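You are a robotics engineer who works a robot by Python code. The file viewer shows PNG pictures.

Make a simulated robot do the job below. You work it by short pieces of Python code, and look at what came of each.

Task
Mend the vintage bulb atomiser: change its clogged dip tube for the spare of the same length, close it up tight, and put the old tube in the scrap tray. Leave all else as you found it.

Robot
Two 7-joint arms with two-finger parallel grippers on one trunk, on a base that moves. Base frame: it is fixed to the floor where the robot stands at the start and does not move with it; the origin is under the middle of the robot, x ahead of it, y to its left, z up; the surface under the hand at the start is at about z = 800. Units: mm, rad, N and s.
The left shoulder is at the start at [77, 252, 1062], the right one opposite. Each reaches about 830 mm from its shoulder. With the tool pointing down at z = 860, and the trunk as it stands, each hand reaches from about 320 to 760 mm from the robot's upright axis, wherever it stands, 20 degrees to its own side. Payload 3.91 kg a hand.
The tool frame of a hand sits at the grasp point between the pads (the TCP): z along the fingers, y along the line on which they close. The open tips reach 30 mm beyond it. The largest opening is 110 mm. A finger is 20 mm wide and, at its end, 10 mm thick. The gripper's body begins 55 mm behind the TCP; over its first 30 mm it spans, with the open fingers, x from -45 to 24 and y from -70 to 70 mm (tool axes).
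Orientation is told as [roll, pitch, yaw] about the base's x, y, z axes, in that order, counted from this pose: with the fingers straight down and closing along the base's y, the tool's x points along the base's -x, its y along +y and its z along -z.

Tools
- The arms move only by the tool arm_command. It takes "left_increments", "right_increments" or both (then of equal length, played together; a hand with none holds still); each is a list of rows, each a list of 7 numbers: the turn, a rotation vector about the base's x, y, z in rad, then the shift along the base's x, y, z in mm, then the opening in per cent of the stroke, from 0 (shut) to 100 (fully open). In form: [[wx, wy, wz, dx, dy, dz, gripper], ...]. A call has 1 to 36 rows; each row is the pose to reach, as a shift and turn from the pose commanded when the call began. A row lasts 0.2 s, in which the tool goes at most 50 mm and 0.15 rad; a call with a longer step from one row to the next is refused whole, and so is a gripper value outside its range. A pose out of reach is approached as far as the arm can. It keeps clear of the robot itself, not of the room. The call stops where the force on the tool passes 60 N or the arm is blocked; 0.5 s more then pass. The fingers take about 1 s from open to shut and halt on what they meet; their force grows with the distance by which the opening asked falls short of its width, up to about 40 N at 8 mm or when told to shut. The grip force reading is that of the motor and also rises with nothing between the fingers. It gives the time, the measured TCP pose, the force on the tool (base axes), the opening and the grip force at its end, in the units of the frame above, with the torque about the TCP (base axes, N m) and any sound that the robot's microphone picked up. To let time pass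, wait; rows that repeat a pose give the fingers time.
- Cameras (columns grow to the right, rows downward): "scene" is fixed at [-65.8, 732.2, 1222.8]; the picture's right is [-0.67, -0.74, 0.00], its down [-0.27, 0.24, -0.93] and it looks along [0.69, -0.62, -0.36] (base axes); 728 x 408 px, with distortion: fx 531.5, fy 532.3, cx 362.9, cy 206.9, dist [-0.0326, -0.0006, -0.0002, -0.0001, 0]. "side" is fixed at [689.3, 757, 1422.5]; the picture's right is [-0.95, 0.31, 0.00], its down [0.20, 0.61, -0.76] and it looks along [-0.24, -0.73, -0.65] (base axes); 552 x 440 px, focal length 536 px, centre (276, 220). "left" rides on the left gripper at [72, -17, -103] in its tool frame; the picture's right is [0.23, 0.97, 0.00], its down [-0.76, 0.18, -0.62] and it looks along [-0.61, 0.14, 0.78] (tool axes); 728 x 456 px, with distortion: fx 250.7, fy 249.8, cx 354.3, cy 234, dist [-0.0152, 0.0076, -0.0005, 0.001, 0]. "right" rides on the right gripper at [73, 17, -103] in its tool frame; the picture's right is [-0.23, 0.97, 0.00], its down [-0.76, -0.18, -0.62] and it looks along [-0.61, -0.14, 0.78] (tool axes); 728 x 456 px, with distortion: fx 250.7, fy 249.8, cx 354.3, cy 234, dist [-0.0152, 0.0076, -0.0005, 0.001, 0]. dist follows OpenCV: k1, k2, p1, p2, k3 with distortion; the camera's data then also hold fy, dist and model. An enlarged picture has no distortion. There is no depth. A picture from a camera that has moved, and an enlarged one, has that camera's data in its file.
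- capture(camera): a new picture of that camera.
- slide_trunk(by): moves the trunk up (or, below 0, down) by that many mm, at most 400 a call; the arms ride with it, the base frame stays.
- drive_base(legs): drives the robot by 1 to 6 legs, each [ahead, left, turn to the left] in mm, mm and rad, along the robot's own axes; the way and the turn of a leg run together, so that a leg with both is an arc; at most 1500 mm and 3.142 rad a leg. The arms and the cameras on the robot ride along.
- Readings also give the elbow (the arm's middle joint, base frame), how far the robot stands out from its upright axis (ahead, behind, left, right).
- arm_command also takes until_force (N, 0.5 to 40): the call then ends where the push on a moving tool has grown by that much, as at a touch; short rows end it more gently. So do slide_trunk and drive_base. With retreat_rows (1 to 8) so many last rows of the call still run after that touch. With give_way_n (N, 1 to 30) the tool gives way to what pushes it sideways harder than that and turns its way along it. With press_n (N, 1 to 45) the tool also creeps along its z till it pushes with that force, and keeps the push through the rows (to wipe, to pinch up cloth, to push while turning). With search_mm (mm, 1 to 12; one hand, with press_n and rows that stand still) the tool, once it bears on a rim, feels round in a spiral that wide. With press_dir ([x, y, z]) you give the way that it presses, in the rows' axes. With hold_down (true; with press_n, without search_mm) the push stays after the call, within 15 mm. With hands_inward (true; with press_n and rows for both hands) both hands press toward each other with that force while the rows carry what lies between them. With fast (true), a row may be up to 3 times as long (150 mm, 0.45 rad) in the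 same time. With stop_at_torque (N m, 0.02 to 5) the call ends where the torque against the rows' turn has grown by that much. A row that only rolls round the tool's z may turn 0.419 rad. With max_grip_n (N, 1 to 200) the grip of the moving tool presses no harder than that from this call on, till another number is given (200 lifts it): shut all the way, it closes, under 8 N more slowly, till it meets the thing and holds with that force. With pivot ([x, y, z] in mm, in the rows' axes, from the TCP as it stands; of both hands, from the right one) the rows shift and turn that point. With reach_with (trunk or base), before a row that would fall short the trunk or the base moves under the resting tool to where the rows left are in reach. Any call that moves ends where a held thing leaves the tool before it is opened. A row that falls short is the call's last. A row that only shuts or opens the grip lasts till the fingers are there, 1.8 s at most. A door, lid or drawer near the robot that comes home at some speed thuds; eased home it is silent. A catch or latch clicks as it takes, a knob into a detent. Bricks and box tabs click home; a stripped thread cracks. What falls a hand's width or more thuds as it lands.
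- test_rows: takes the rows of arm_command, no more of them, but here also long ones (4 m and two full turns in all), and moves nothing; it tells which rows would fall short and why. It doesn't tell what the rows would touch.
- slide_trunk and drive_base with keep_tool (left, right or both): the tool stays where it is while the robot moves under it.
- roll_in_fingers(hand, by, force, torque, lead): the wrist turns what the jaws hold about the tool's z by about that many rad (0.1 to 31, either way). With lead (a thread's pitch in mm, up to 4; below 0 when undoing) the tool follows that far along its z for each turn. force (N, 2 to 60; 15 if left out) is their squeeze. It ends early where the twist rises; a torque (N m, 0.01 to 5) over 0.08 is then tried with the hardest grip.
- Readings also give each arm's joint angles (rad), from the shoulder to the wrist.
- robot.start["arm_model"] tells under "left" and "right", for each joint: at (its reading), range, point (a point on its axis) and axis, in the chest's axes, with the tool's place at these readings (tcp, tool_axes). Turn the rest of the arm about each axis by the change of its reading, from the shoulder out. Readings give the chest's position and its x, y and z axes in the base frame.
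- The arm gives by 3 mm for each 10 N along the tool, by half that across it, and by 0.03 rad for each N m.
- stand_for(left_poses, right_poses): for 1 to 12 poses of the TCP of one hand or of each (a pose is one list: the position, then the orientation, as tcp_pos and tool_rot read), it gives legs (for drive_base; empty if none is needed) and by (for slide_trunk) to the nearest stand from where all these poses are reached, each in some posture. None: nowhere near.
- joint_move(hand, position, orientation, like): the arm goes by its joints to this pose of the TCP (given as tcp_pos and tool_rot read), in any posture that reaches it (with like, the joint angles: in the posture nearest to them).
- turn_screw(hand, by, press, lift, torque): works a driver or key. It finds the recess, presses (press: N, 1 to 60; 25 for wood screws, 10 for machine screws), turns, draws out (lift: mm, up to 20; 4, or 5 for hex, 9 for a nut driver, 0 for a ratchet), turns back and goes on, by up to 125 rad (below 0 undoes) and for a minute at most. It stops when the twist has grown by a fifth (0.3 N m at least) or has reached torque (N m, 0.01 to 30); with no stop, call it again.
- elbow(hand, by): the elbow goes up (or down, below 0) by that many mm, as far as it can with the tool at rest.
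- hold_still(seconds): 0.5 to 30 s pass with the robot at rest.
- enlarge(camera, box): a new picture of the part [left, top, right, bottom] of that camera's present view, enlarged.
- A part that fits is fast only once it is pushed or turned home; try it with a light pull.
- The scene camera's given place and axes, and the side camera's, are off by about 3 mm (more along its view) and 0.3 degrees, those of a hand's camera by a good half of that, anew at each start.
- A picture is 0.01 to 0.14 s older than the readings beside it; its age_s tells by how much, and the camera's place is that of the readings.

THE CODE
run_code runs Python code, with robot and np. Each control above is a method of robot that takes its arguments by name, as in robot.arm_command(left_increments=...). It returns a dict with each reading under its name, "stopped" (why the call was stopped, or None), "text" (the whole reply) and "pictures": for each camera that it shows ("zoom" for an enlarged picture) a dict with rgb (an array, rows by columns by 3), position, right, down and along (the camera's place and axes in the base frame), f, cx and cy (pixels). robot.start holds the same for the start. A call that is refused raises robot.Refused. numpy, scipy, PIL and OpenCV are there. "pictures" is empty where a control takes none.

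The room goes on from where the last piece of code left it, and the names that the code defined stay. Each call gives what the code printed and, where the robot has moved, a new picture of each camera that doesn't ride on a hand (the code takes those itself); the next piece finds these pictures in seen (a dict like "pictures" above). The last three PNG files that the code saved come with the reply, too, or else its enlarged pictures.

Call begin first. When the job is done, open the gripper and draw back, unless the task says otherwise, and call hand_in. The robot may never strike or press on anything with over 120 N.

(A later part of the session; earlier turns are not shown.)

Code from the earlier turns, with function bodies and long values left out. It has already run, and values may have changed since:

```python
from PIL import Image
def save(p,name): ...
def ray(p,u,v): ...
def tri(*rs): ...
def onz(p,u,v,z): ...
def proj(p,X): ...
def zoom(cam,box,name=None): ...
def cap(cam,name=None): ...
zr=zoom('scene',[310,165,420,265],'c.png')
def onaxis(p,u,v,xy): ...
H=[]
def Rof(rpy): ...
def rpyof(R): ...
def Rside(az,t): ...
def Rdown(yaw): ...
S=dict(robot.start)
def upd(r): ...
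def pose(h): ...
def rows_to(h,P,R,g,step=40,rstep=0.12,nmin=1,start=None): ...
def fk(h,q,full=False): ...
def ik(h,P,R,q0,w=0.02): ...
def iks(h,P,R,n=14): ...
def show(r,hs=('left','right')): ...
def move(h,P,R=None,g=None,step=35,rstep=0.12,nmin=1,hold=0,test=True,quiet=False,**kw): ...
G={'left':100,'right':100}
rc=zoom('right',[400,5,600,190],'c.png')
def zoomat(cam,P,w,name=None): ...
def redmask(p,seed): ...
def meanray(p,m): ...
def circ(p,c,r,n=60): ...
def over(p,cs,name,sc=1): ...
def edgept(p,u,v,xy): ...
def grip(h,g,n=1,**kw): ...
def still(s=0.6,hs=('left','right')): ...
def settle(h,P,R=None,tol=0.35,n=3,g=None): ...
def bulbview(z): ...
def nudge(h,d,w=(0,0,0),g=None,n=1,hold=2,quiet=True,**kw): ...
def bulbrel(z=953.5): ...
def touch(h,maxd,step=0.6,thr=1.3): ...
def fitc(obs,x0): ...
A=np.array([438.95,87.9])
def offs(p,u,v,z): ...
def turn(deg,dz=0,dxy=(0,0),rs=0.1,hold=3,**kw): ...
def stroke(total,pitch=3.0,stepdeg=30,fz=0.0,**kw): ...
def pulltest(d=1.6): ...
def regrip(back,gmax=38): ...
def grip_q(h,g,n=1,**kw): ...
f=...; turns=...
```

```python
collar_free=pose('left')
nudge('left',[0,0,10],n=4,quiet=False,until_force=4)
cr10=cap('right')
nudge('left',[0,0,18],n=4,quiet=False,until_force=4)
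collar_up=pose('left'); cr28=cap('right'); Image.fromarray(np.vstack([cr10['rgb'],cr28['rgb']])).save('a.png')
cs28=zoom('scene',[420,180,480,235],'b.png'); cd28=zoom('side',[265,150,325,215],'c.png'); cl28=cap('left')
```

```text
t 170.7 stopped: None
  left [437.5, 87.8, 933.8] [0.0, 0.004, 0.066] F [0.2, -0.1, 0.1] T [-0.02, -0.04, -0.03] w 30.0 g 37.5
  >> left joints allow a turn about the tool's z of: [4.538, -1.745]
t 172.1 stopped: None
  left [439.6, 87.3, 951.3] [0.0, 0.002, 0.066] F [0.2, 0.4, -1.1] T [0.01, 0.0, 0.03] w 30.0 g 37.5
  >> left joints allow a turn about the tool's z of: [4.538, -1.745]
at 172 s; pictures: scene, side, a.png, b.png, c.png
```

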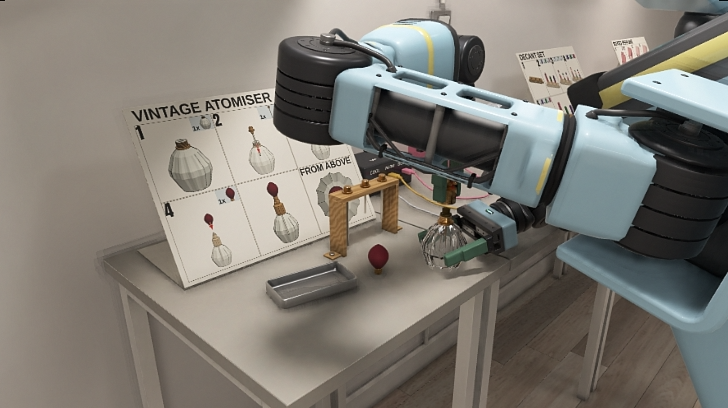

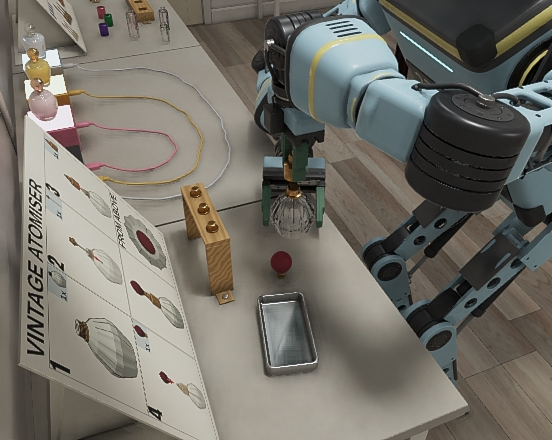

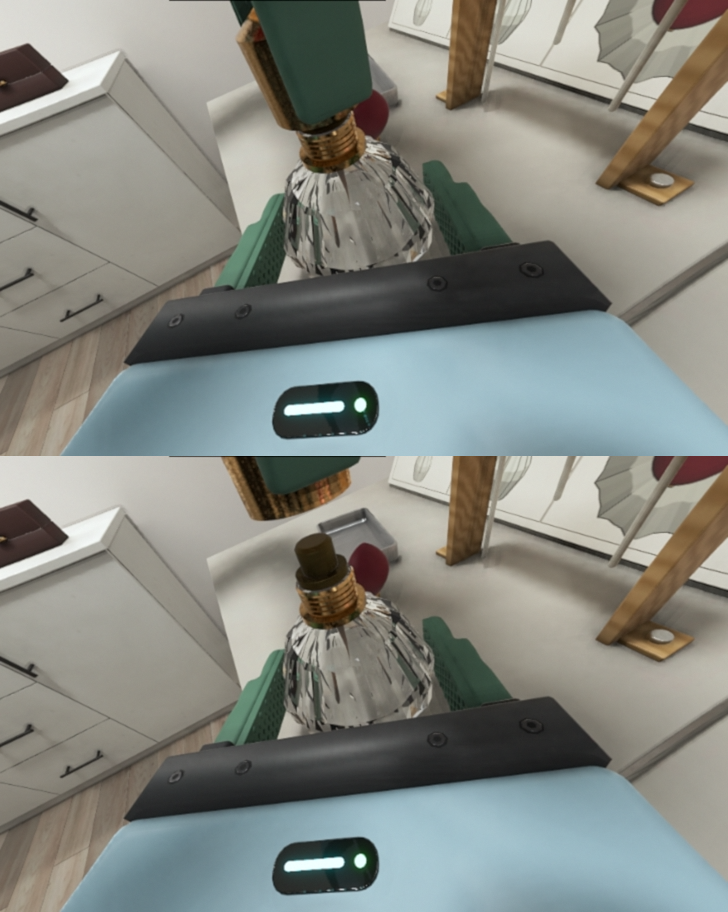

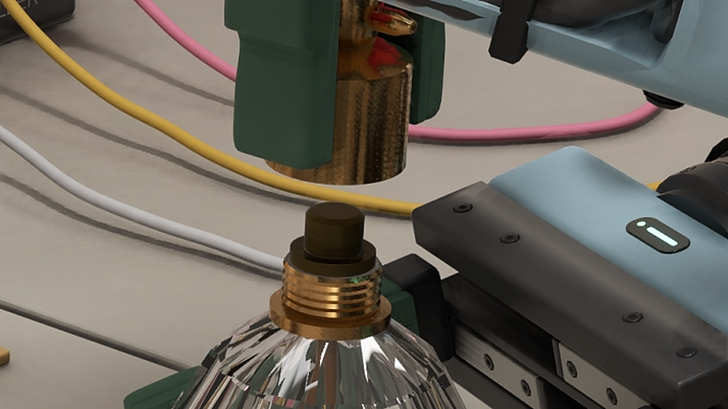

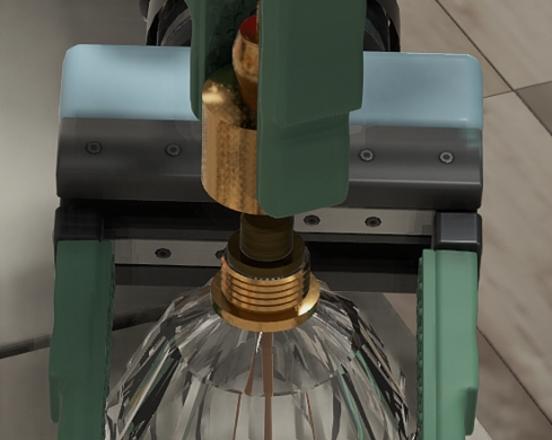

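```python
Rc=Rdown(3.6)
move('left',[439,88,975],Rc,quiet=True)
move('left',[428,220,975],Rc,quiet=True,step=30)
move('left',[428,220,852],Rc,hold=3,step=25)
nudge('left',[0,0,-(S['left_tcp_pos'][2]-842)],n=3,quiet=False,until_force=3)
touch('left',9,step=0.8)
zoomat('scene',[433,225,830],110,'c.png')
```

```text
t 175.9 stopped: None
  left [428.6, 220.1, 849.0] [0.004, -0.005, 0.063] F [0.6, -0.6, 0.0] T [0.02, 0.02, -0.01] w 30.0 g 36.4
  >> left joints allow a turn about the tool's z of: [4.189, -1.571]
t 177.1 stopped: None
  left [427.7, 220.1, 841.4] [0.005, -0.005, 0.063] F [-0.4, -0.3, -1.3] T [0.04, 0.0, 0.02] w 30.0 g 37.2
  >> left joints allow a turn about the tool's z of: [4.189, -1.571]
  z [427.7, 220.1, 841.5] dF [ 0.9  0.5 -0.1]
  z [427.1, 221.2, 841.6] dF [ 0.4  0.6 -0.7]
  z [428.3, 220.8, 840.0] dF [0.4 1.4 0.7]
  z [428.4, 220.9, 840.0] dF [ 0.7  1.7 -0.8]
  z [428.0, 220.4, 838.6] dF [0.  1.2 0.3]
  z [428.8, 220.7, 837.6] dF [ 1.   1.1 -0.1]
  z [428.6, 220.6, 837.6] dF [-0.2  1.   0.1]
  z [427.9, 219.9, 838.0] dF [0.  0.9 1.2]
  z [429.0, 220.7, 836.6] dF [1.7 2.  2. ]
at 186 s; pictures: scene, side, c.png
```

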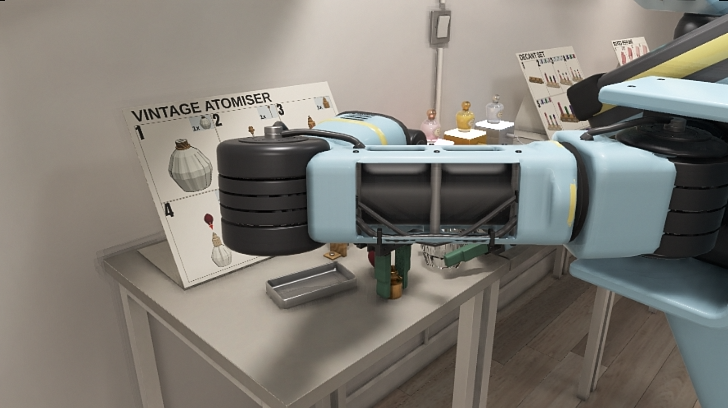

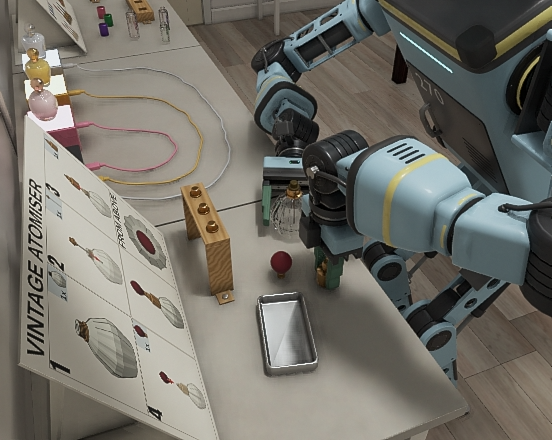

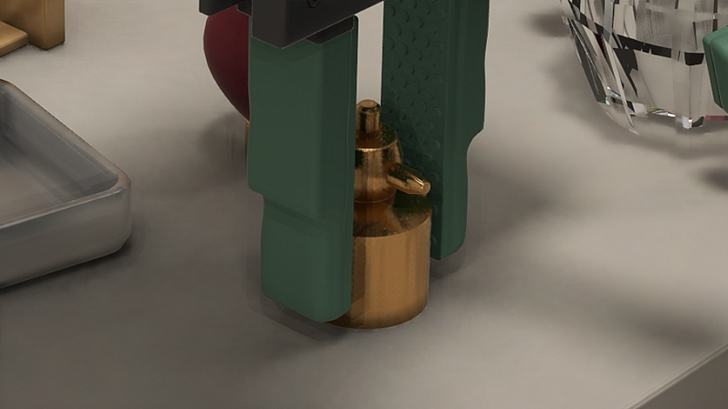

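```python
col_held=cap('left')
grip_q('left',0,3,max_grip_n=5); grip_q('left',33,2); grip_q('left',44,1)
collar_park=pose('left'); print(collar_park[0])
nudge('left',[0,0,125],n=5)
move('left',[*A,965],Rdown(0),g=30,hold=3)
lt0=zoomat('left',[*A,895],110,'a.png')
rt0=zoom('right',[260,65,400,185],'b.png')
for z in (890,893,903): print(z,proj(rt0,[*A,z]))
```

```text
[427.9 219.4 835.7]
t 191.7 stopped: None
  left [438.2, 88.2, 965.3] [0.0, -0.004, -0.005] F [0.5, 0.3, -0.1] T [0.0, 0.01, 0.02] w 34.1 g 0.1
  >> left joints allow a turn about the tool's z of: [4.363, -1.571]
890 [333.1  218.18]
893 [323.07 189.02]
903 [285.47  79.8 ]
at 192 s; pictures: scene, side, a.png, b.png
```

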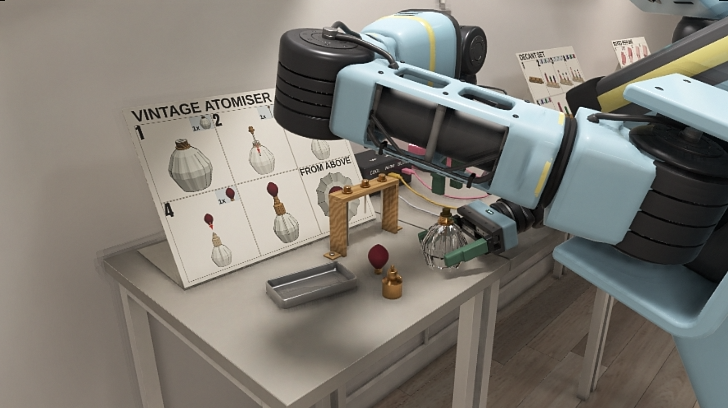

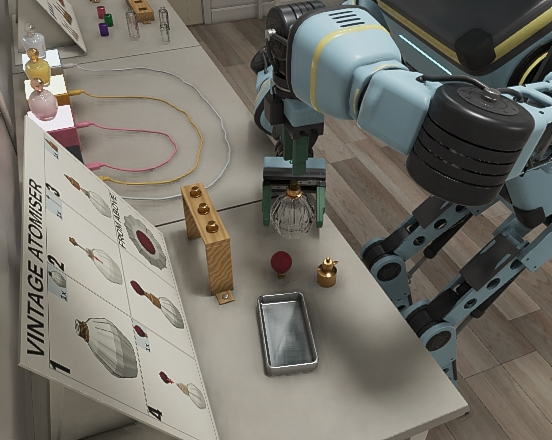

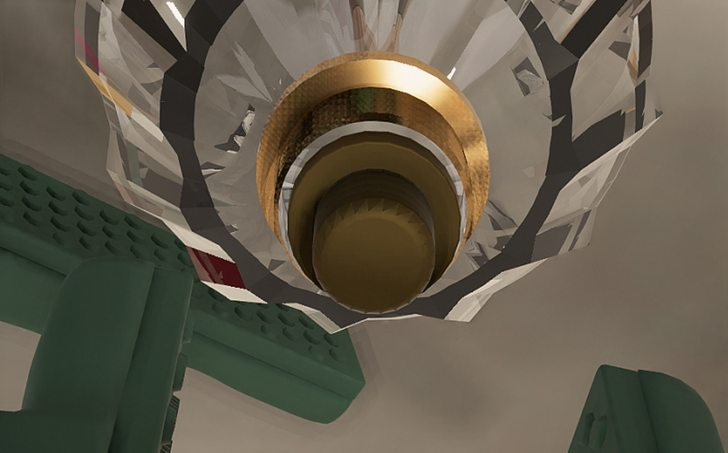

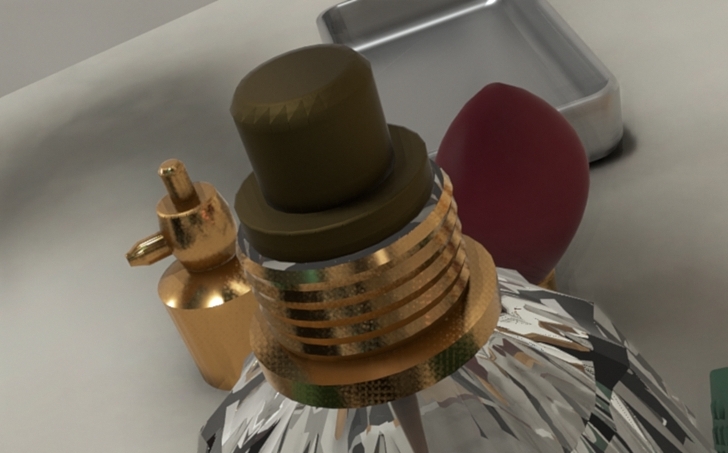

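```python
T,e=tri(ray(rt0,301,77),ray(lt0,374,260)); print('head top',T,e)
print('flange top',onaxis(rt0,334,176,T[:2]),'neck top',onaxis(rt0,345,207,T[:2]))
print(edgept(rt0,238,135,T[:2]),edgept(rt0,378,95,T[:2]),edgept(rt0,235,205,T[:2]),edgept(rt0,430,152,T[:2]))
print(offs(lt0,374,260,T[2]))
```

```text
head top [439.86  88.48 902.26] [0.63, 0.63]
flange top [440.45  88.38 893.49] neck top [440.52  88.36 890.31]
(np.float64(900.0), 6.5) (np.float64(899.2), -6.7) (np.float64(894.4), 9.3) (np.float64(893.1), -10.1)
[0.72 0.27 0.  ]
at 192 s; pictures: none, as the robot has not moved
```

```python
nudge('left',[0.7,0.3,-(S['left_tcp_pos'][2]-927)],g=24,n=5,hold=3,quiet=False,until_force=3)
lt1=zoomat('left',[*A,897],130,'a.png'); P,R=pose('left'); print('pred',proj(lt1,P+R[:,2]*(902.2-P[2])/R[2,2]))
zoom('right',[240,40,420,185],'b.png'); zoom('scene',[420,180,480,235],'c.png')
```

```text
t 194.2 stopped: None
  left [439.6, 88.4, 926.4] [-0.001, -0.004, -0.005] F [0.2, -0.5, 0.1] T [0.0, 0.01, -0.02] w 27.4 g 0.1
  >> left joints allow a turn about the tool's z of: [4.363, -1.571]
pred [367.53 261.17]
at 194 s; pictures: scene, side, a.png, b.png, c.png
```

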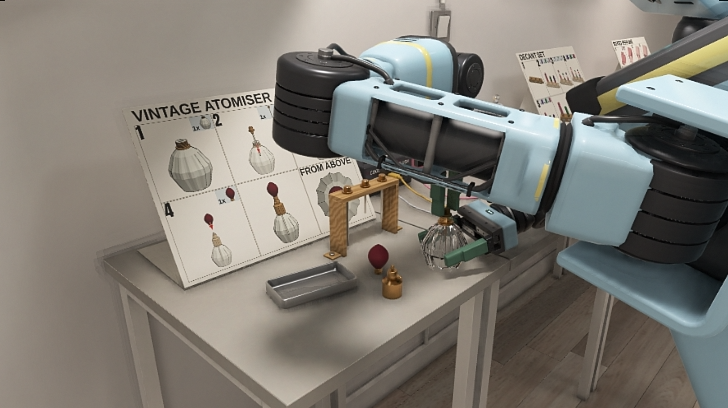

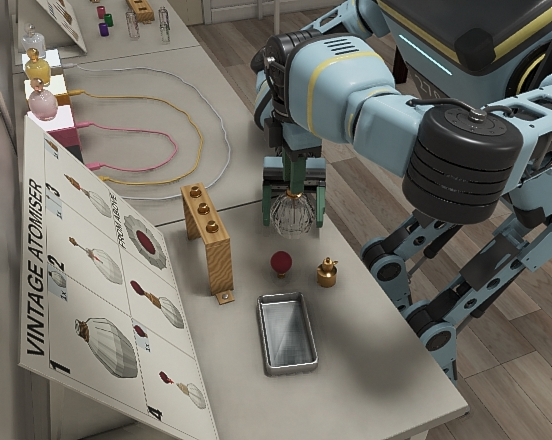

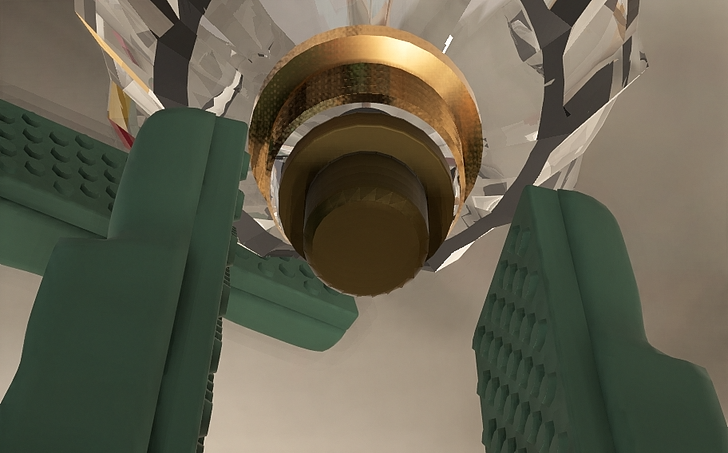

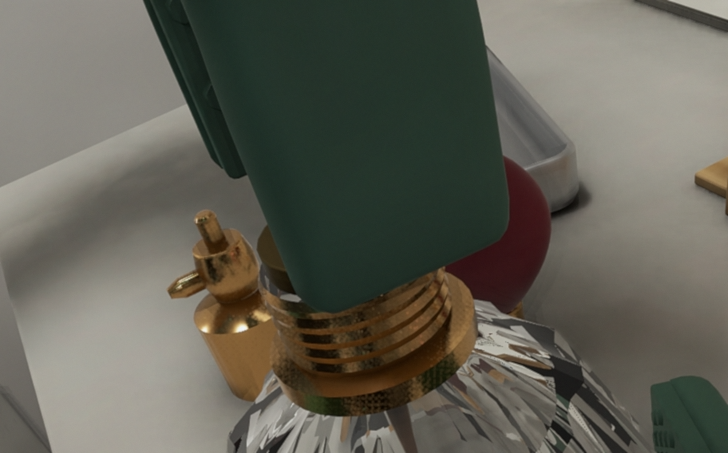

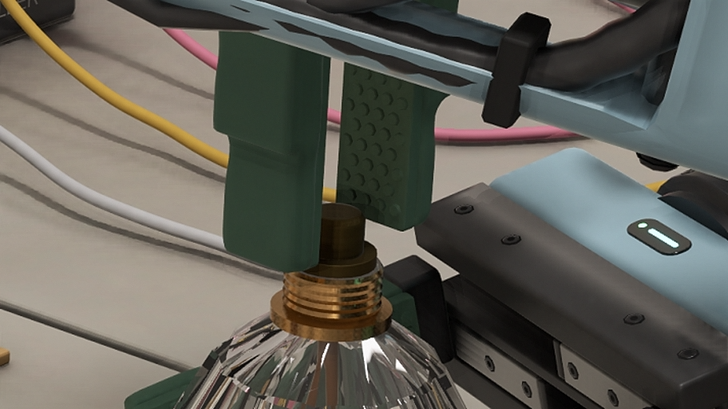

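```python
nudge('left',[-0.9,0,-1.0],quiet=False)
grip_q('left',17,1); grip_q('left',0,3,max_grip_n=7); grip('left',0,4,max_grip_n=20)
tube_pose=pose('left'); lt2=zoomat('left',[*A,897],130,'a.png')
r=nudge('left',[0,0,8],n=4,quiet=False,until_force=10)
zoom('right',[240,40,420,185],'b.png'); zoom('scene',[420,180,480,235],'c.png')
```

```text
t 194.9 stopped: None
  left [438.8, 88.1, 925.9] [0.003, 0.001, -0.007] F [0.5, 0.2, -0.2] T [-0.01, 0.02, -0.01] w 25.3 g 0.1
  >> left joints allow a turn about the tool's z of: [4.363, -1.571]
t 198.0 stopped: None
  left [439.8, 89.1, 926.5] [0.0, -0.003, -0.005] F [-0.1, -0.3, 2.3] T [-0.01, -0.05, -0.01] w 11.9 g 18.0
  >> left joints allow a turn about the tool's z of: [4.363, -1.571]
t 199.4 stopped: None
  left [438.7, 87.7, 934.2] [0.0, -0.002, -0.005] F [0.2, 0.1, 0.1] T [0.0, 0.03, 0.0] w 11.9 g 17.8
  >> left joints allow a turn about the tool's z of: [4.363, -1.571]
at 199 s; pictures: scene, side, a.png, b.png, c.png
```

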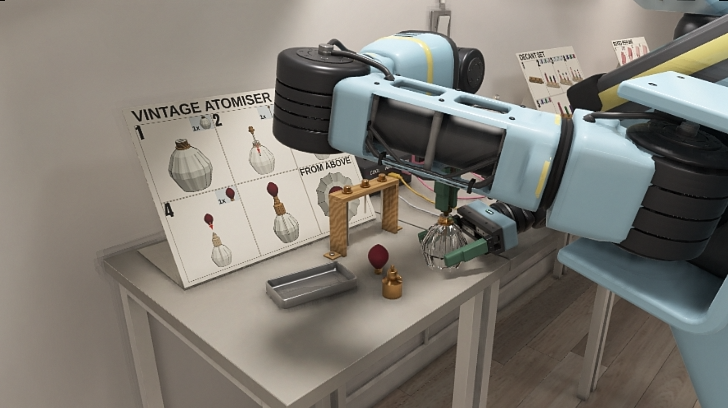

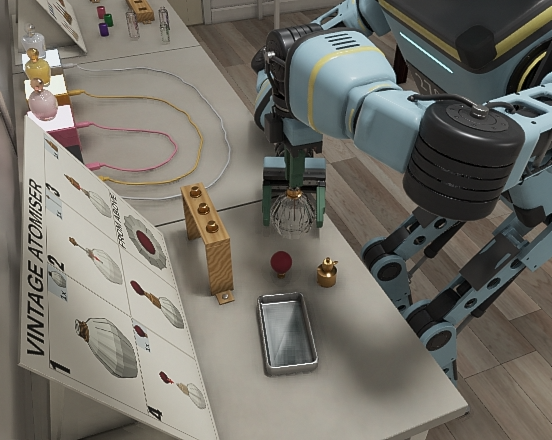

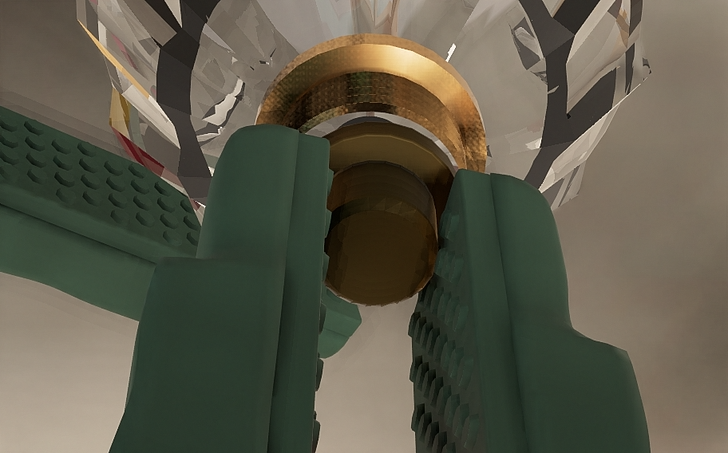

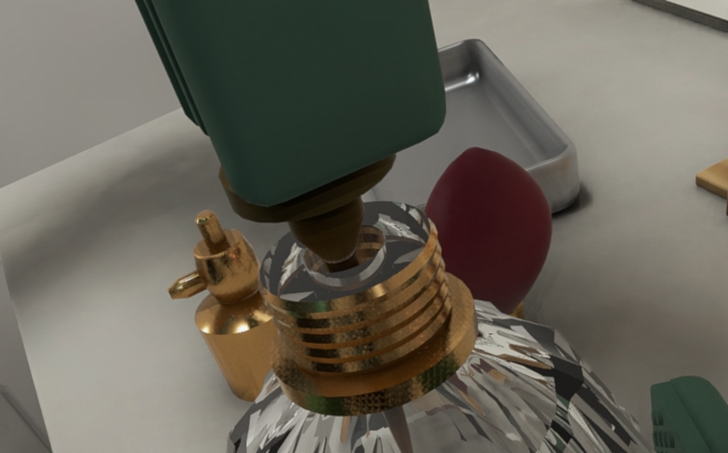

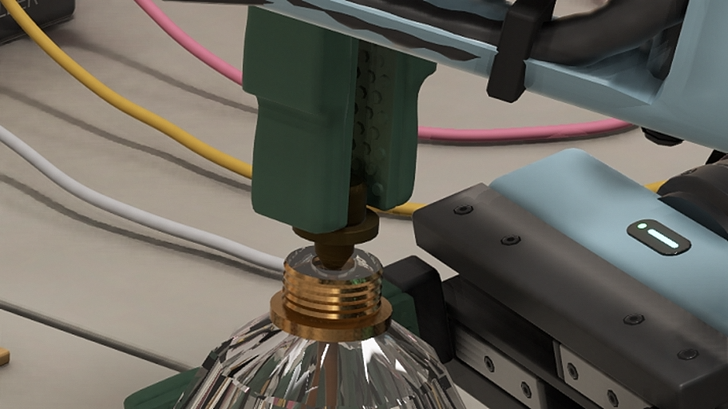

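```python
r=nudge('left',[0,0,76],n=12,quiet=False,until_force=4)
old_r=zoom('right',[220,0,440,170],'b.png'); old_s=zoom('scene',[400,135,500,235],'c.png'); old_d=zoom('side',[250,115,340,215],'a.png'); old_pose=pose('left')
```

```text
t 203.1 stopped: None
  left [437.5, 89.0, 1012.1] [0.0, -0.002, -0.005] F [-0.6, 0.0, 0.0] T [-0.01, -0.01, 0.0] w 11.9 g 18.4
  >> left joints allow a turn about the tool's z of: [4.363, -1.745]
at 203 s; pictures: scene, side, b.png, c.png, a.png
```

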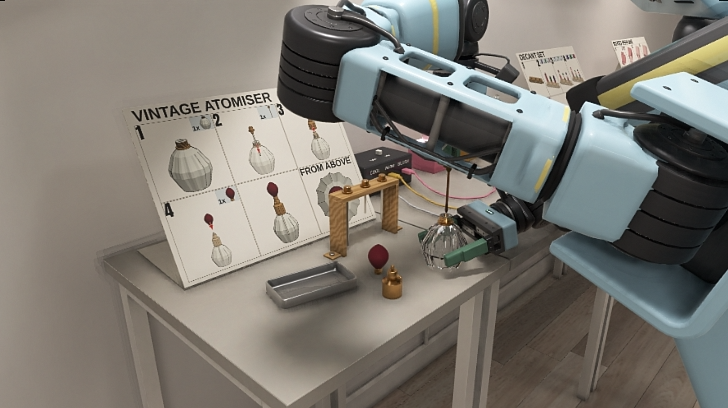

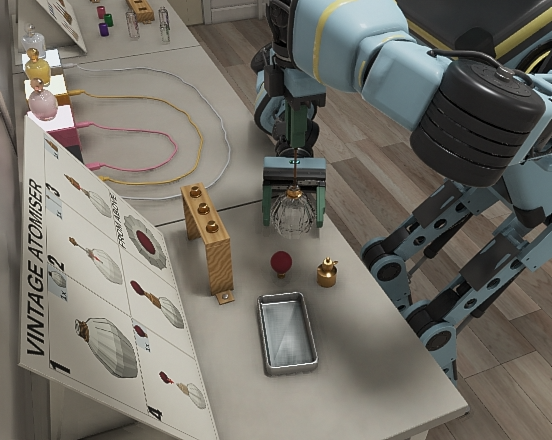

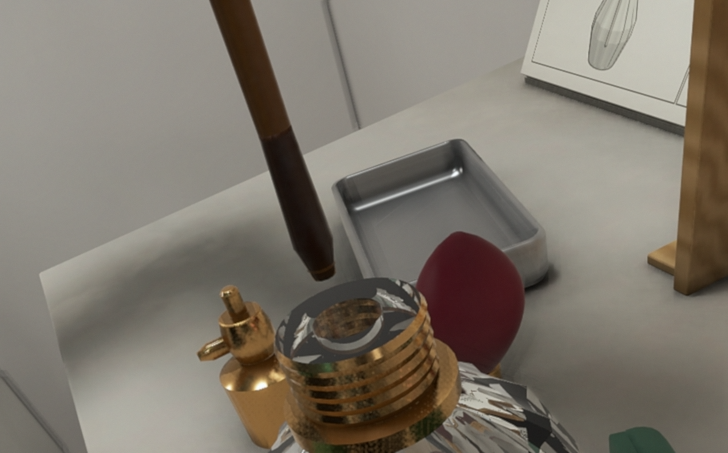

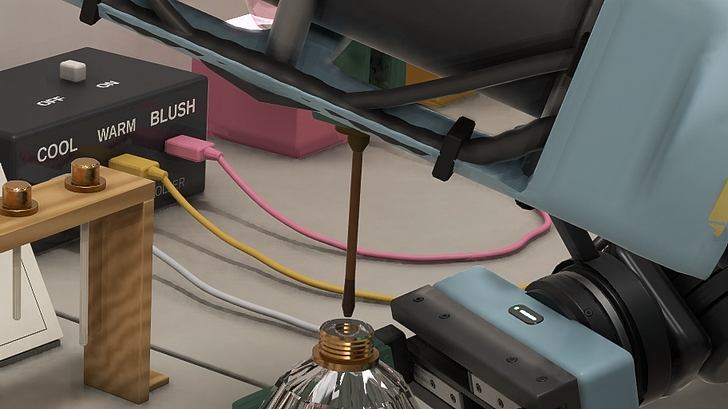

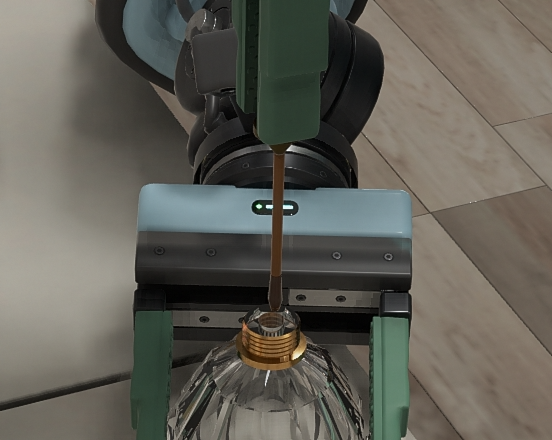

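```python
print('old tip (right cam)',onaxis(old_r,324,275,A),'neck',onaxis(old_r,346,318,A))
print('old tip (scene)',onaxis(old_s,347,316,[443.5,92.8]),'neck',onaxis(old_s,346,328,[443.5,92.8]),'cone bottom',onaxis(old_s,358,150,[443.5,92.8]))
print('lift',old_pose[0][2]-tube_pose[0][2])
zr3=zoom('scene',[335,170,405,262],'a.png')
for i,(a,b) in enumerate([((246,29),(230,287)),((330,46),(305,223)),((441,67),(371,317))]):
    P,e=tri(ray(rc,*a),ray(zr,*[(291,87),(364,62),(433,40)][i]))
    Hh=H[i]-[5,5,5]
    print(i,'head',onaxis(rc,*a,Hh[:2]),'tip',onaxis(rc,*b,Hh[:2]))
```

```text
old tip (right cam) [438.12  88.04 897.54] neck [439.07  87.88 891.29]
old tip (scene) [443.36  92.69 903.68] neck [443.44  92.75 898.5 ] cone bottom [443.07  92.45 973.02]
lift 85.60000000000002
0 head [593.58 168.24 922.53] tip [594.25 167.73 809.31]
1 head [596.82 123.86 922.08] tip [597.66 123.07 858.39]
2 head [600.38  78.33 921.87] tip [600.32  78.4  832.38]
at 203 s; pictures: a.png
```

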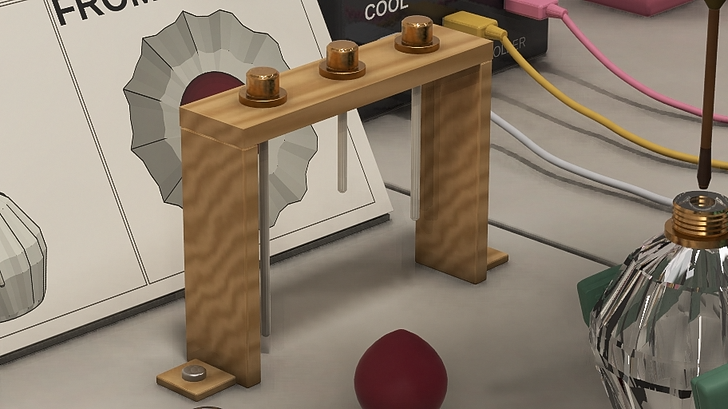

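```python
nudge('left',[0,0,20],n=2)
move('left',[500,320,1020],Rdown(0),step=30,hold=2)
ltray=zoomat('left',[523,302,810],220,'a.png')
Rt=Rside(-100,22)
Pt=np.array([535,372,845.])
q,e,m,pts=ik('left',Pt,Rt,S['left_joint angles']); print(q,e,m,pts[3],pts[5]); print(S['left_joint angles'])
iks('left',Pt,Rt,10)
print(robot.test_rows(left_increments=rows_to('left',[535,372,960],Rt,0))['text'])
```

```text
t 206.1 stopped: None
  left [500.0, 319.8, 1018.9] [0.0, 0.0, 0.002] F [0.1, -0.2, 0.2] T [0.0, -0.03, -0.01] w 11.9 g 18.0
  >> left joints allow a turn about the tool's z of: [3.84, -2.269]
[ 1.45  0.9  -0.82  0.98  2.3  -1.76  1.42] 0.009624374298059018 0.24701169922393507 [262.11 500.2  949.94] [565.62 545.47 916.15]
[2.386, 0.993, -1.513, 1.773, 1.775, -1.813, 0.812]
   [ 1.71  0.98 -1.38  0.98 -0.52  1.64 -1.87] margin 0.37 elbow [269. 513. 996.] wrist [566. 545. 916.]
   [ 2.24  0.26  2.49  0.98  1.31  2.01 -2.73] margin 0.00 elbow [ 393.  356. 1087.] wrist [566. 545. 916.]
   [ 2.24  0.26  2.49  0.98 -1.84 -2.01  0.41] margin 0.00 elbow [ 393.  356. 1087.] wrist [566. 545. 916.]
   [-0.92  2.27  0.7   0.98  0.11  1.57 -2.21] margin 0.23 elbow [ 305.  495. 1074.] wrist [566. 545. 916.]
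every row is in reach
at 206 s; pictures: scene, side, a.png
```

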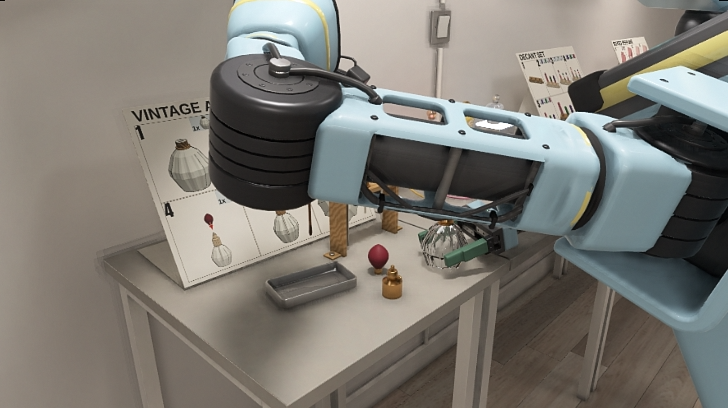

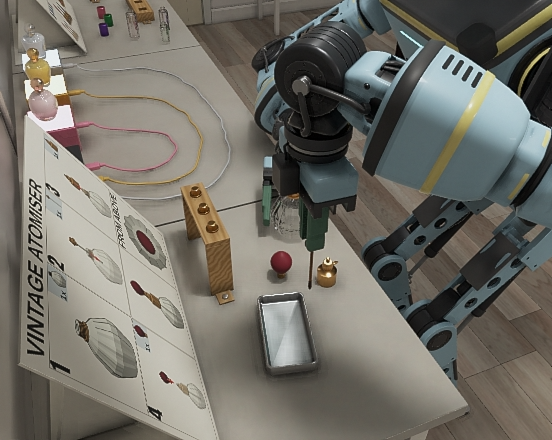

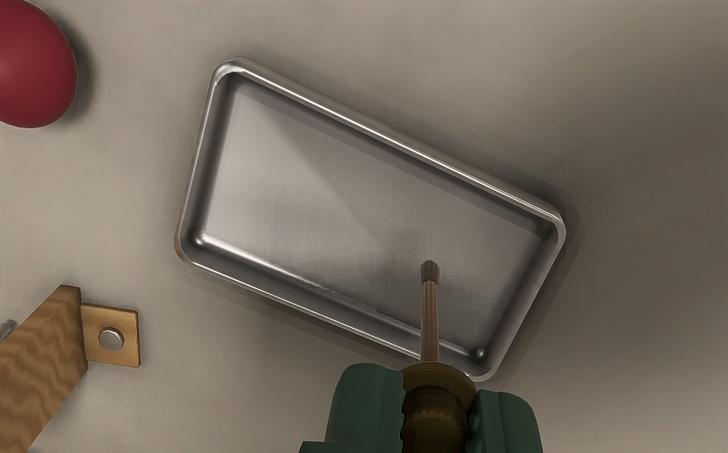

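```python
cs=np.array([onz(ltray,u,v,818) for u,v in [(222,52),(572,216),(490,386),(170,256)]]); print(cs)
Tc=cs.mean(0); ax=(cs[1]+cs[2]-cs[0]-cs[3])/2; print(Tc,ax,np.linalg.norm(ax)); ax/=np.linalg.norm(ax)
az=np.degrees(np.arctan2(-ax[1],-ax[0])); print(az)
Rt=Rside(az,22)
tipL=114.0
tip_goal=Tc-ax*45; tip_goal[2]=807
Pt=tip_goal-tipL*Rt[:,2]; print(Pt)
move('left',Pt+[0,0,110],Rt,rstep=0.1,hold=1); print(S['left_joint angles'],S['left_elbow'])
print(robot.test_rows(left_increments=rows_to('left',Pt,Rt,0,step=15))['text'])
cap('left','a.png')
```

```text
[[477.34 247.45 818.  ]
 [498.83 372.66 818.  ]
 [569.06 362.49 818.  ]
 [546.15 233.76 818.  ]]
[522.84 304.09 818.  ] [ 22.2  126.97   0.  ] 128.89378268981767
-99.91710381835956
[533.3  363.88 849.71]
t 210.1 stopped: None
  left [532.2, 364.8, 960.2] [0.003, 1.189, 1.402] F [-0.1, 0.7, -0.7] T [0.0, 0.04, 0.02] w 11.9 g 18.3
  >> left joints allow a turn about the tool's z of: [4.712, -1.571]
[1.997, 1.089, -1.497, 1.171, 2.716, -1.634, 1.484] [258.7, 534.6, 1049.3]
every row is in reach
at 210 s; pictures: scene, side, a.png
```

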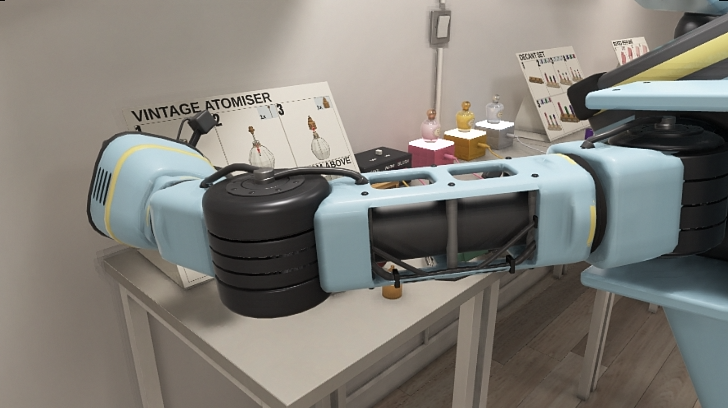

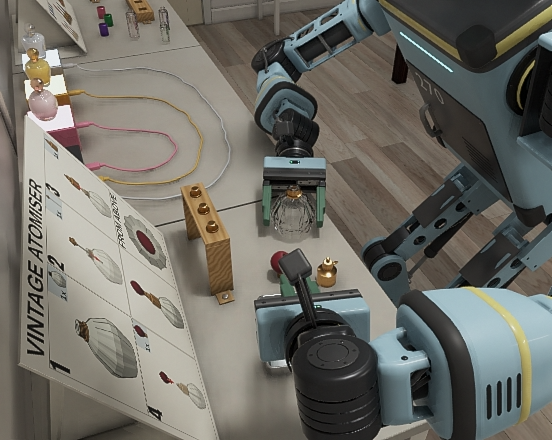

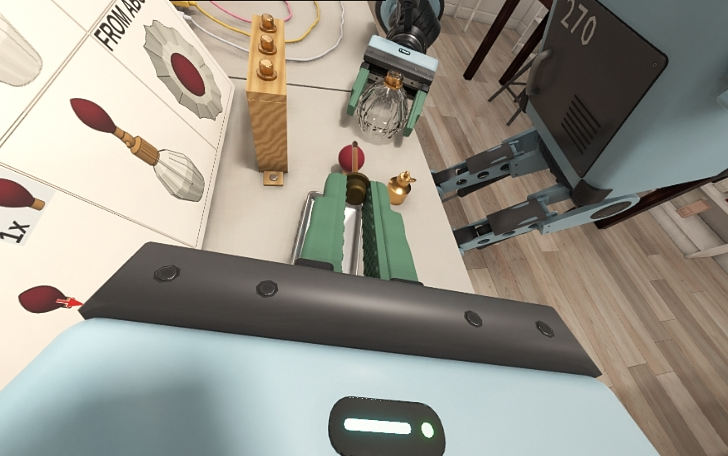

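```python
move('left',Pt+[0,0,30],Rt,step=15,hold=1,until_force=6)
move('left',Pt,Rt,step=5,hold=2,until_force=3)
print(S['left_elbow'])
zoomat('left',[523,302,810],260,'a.png'); zoom('side',[230,270,350,380],'b.png'); cap('right','c.png')
```

```text
t 213.8 stopped: None
  left [534.9, 361.2, 880.2] [-0.002, 1.188, 1.399] F [-0.4, 0.1, -0.1] T [0.01, 0.04, 0.03] w 11.9 g 18.5
  >> left joints allow a turn about the tool's z of: [4.538, -1.745]
t 215.8 stopped: None
  left [531.9, 365.9, 849.7] [-0.002, 1.188, 1.399] F [-0.1, -0.1, -0.6] T [0.03, 0.01, -0.02] w 11.9 g 18.3
  >> left joints allow a turn about the tool's z of: [4.538, -1.745]
[266.0, 517.6, 999.1]
at 216 s; pictures: scene, side, a.png, b.png, c.png
```

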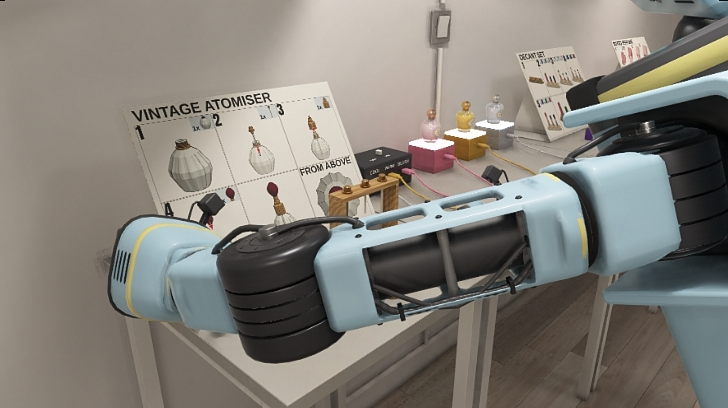

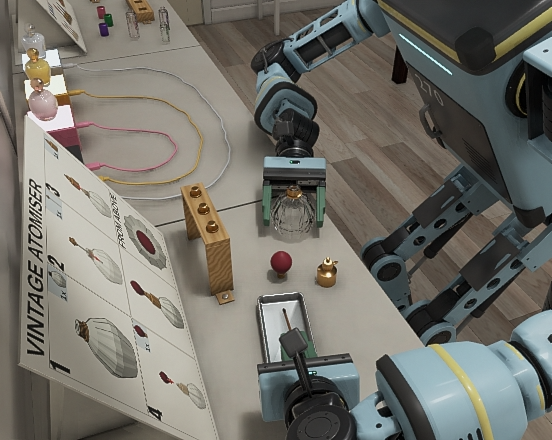

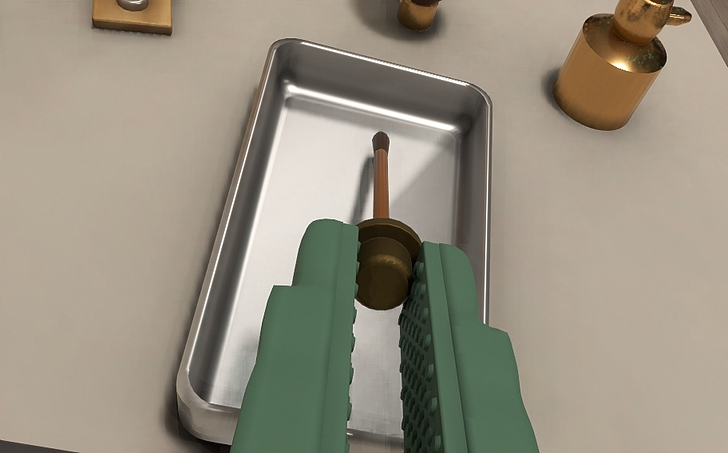

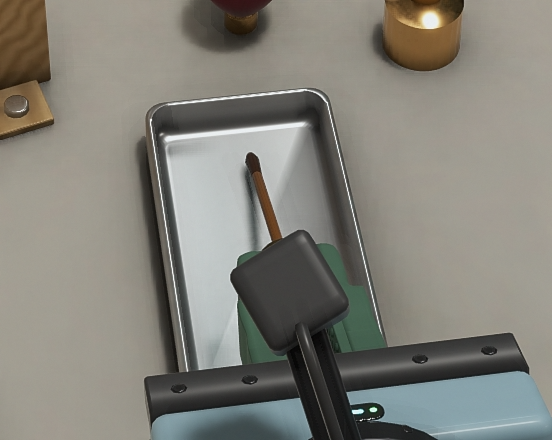

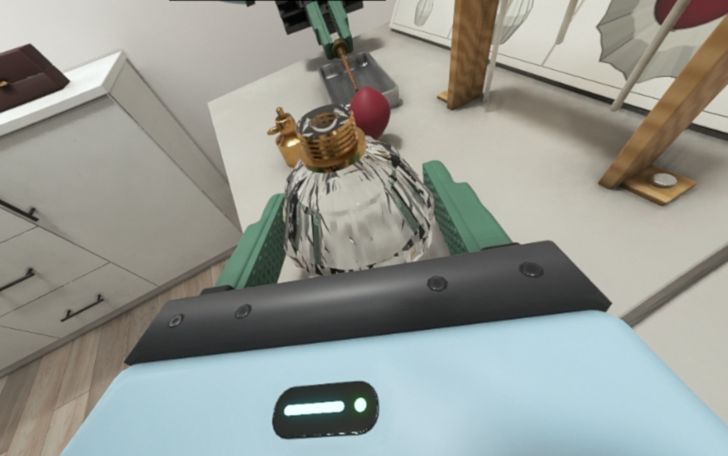

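```python
Rt2=Rside(az,18); tg=Tc-ax*46; tg[2]=805.5
move('left',tg-tipL*Rt2[:,2],Rt2,step=3,hold=2,until_force=3)
grip_q('left',0,2,max_grip_n=6); grip('left',22,3)
robot.hold_still(seconds=1)
nudge('left',[0,0,60],n=4,quiet=False)
zoomat('left',[523,302,810],260,'a.png'); zoom('side',[230,270,350,380],'b.png')
```

```text
t 217.2 stopped: None
  left [533.1, 364.3, 839.6] [0.003, 1.256, 1.389] F [0.2, 0.6, -0.2] T [0.01, -0.01, 0.0] w 11.9 g 18.3
  >> left joints allow a turn about the tool's z of: [4.538, -1.745]
t 218.7 stopped: None
  left [534.5, 364.4, 839.4] [-0.003, 1.253, 1.389] F [0.4, 0.3, 0.0] T [0.01, -0.02, -0.02] w 24.2 g 0.0
  >> left joints allow a turn about the tool's z of: [4.538, -1.745]
t 221.1 stopped: None
  left [533.7, 365.9, 900.8] [-0.003, 1.253, 1.389] F [0.2, -0.3, 0.2] T [0.03, 0.0, 0.04] w 24.2 g 0.0
  >> left joints allow a turn about the tool's z of: [4.712, -1.745]
at 221 s; pictures: scene, side, a.png, b.png
```

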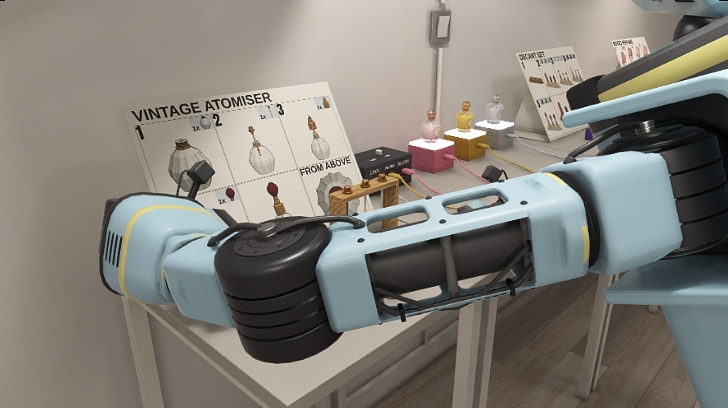

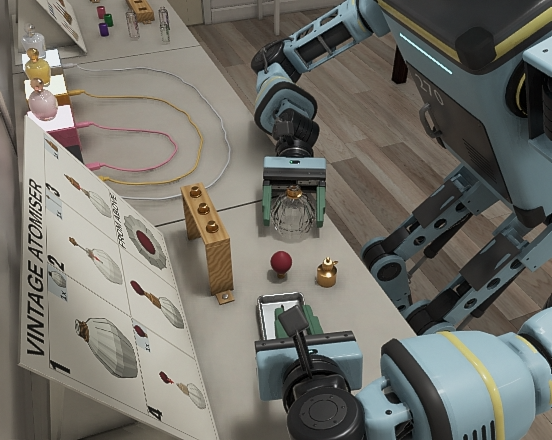

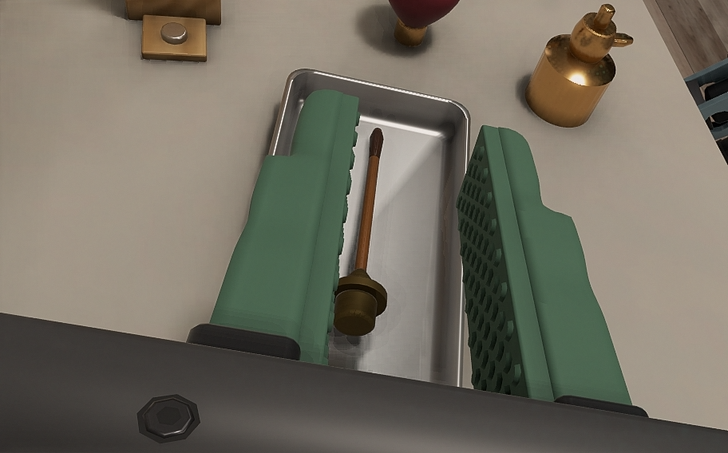

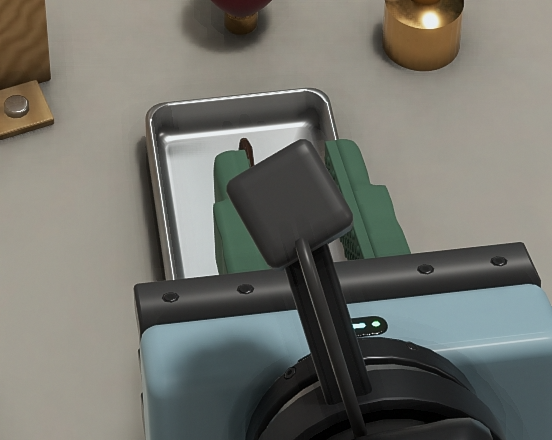

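```python
nudge('left',[0,0,60],n=2)
move('left',[500,320,1020],Rdown(0),rstep=0.11,quiet=True)
move('left',[598,80,1010],Rdown(0),hold=2)
ls0=zoomat('left',[598,80,918],130,'a.png')
move('left',[598,80,972],Rdown(0),step=15,hold=3)
ls1=zoomat('left',[598,80,918],130,'b.png'); print(S['left_joint angles'])
```

```text
t 228.0 stopped: None
  left [597.6, 79.9, 1010.2] [-0.005, 0.0, 0.0] F [-0.1, 0.6, 0.5] T [0.02, -0.03, 0.0] w 24.2 g 0.1
  >> left joints allow a turn about the tool's z of: [3.84, -2.094]
t 229.3 stopped: None
  left [598.6, 79.7, 972.0] [-0.005, 0.0, 0.0] F [-0.1, -0.3, 0.6] T [-0.01, 0.03, 0.0] w 24.2 g 0.1
  >> left joints allow a turn about the tool's z of: [3.84, -2.094]
[2.257, 0.272, -1.491, 1.229, 1.655, -1.721, 0.969]
at 229 s; pictures: scene, side, a.png, b.png
```

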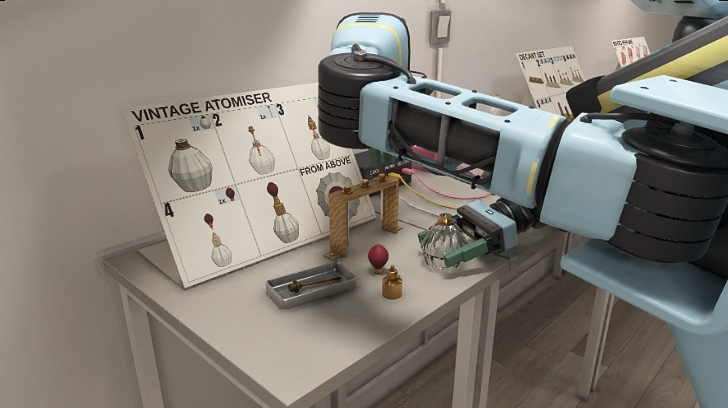

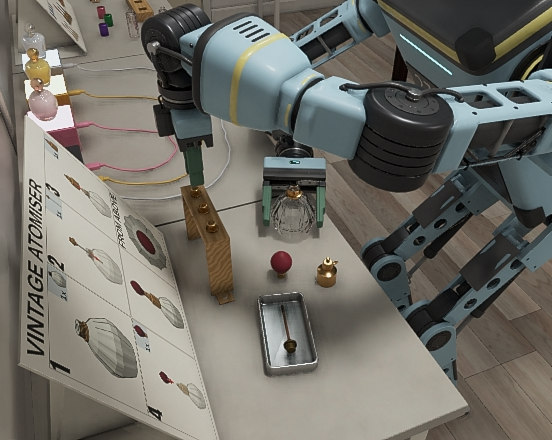

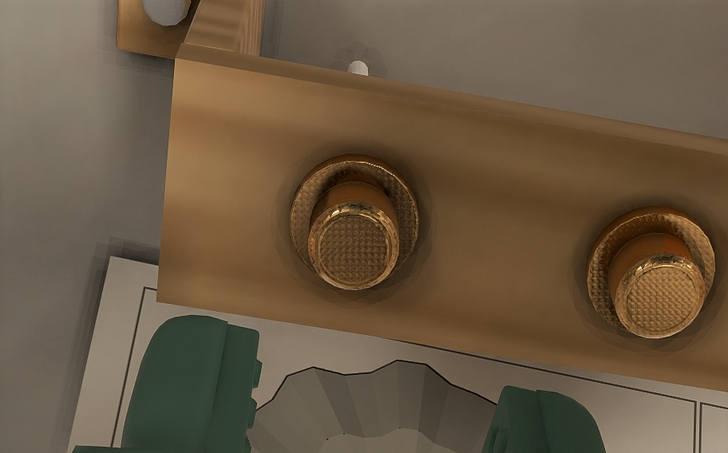

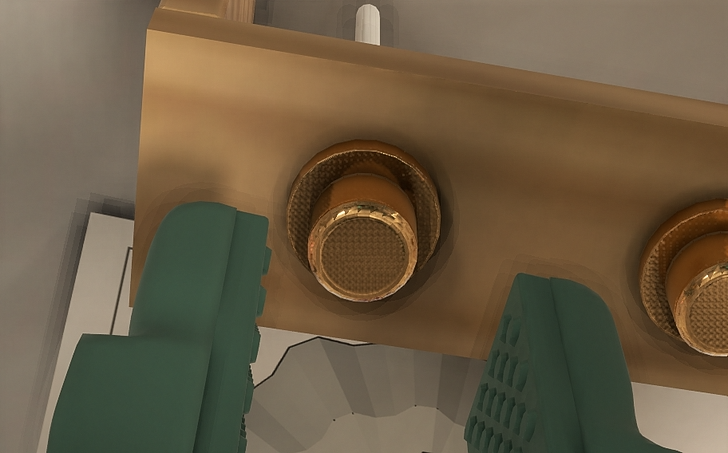

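```python
Hs,e=tri(ray(ls0,353,248),ray(ls1,362,255),ray(rc,441,67)); print(Hs,e)
e=offs(ls1,362,255,Hs[2]); print(e)
nudge('left',[e[0],e[1],-(S['left_tcp_pos'][2]-(Hs[2]+24.5))],w=[0.003,0,0],n=5,hold=3,quiet=False,until_force=3)
ls2=zoomat('left',[*Hs[:2],Hs[2]-5],130,'a.png'); P,R=pose('left'); print('pred',proj(ls2,P+R[:,2]*(Hs[2]-P[2])/R[2,2]))
zoom('scene',[355,155,405,200],'b.png'); zoom('side',[170,165,225,220],'c.png')
```

```text
[599.88  78.9  921.68] [0.58, 1.17, 0.78]
[0.84 0.54 0.  ]
t 231.0 stopped: None
  left [597.7, 81.1, 946.0] [0.002, 0.003, 0.0] F [0.3, -0.2, -1.0] T [0.01, -0.02, -0.01] w 24.2 g 0.1
  >> left joints allow a turn about the tool's z of: [3.84, -2.094]
pred [391.03 240.28]
at 231 s; pictures: scene, side, a.png, b.png, c.png
```

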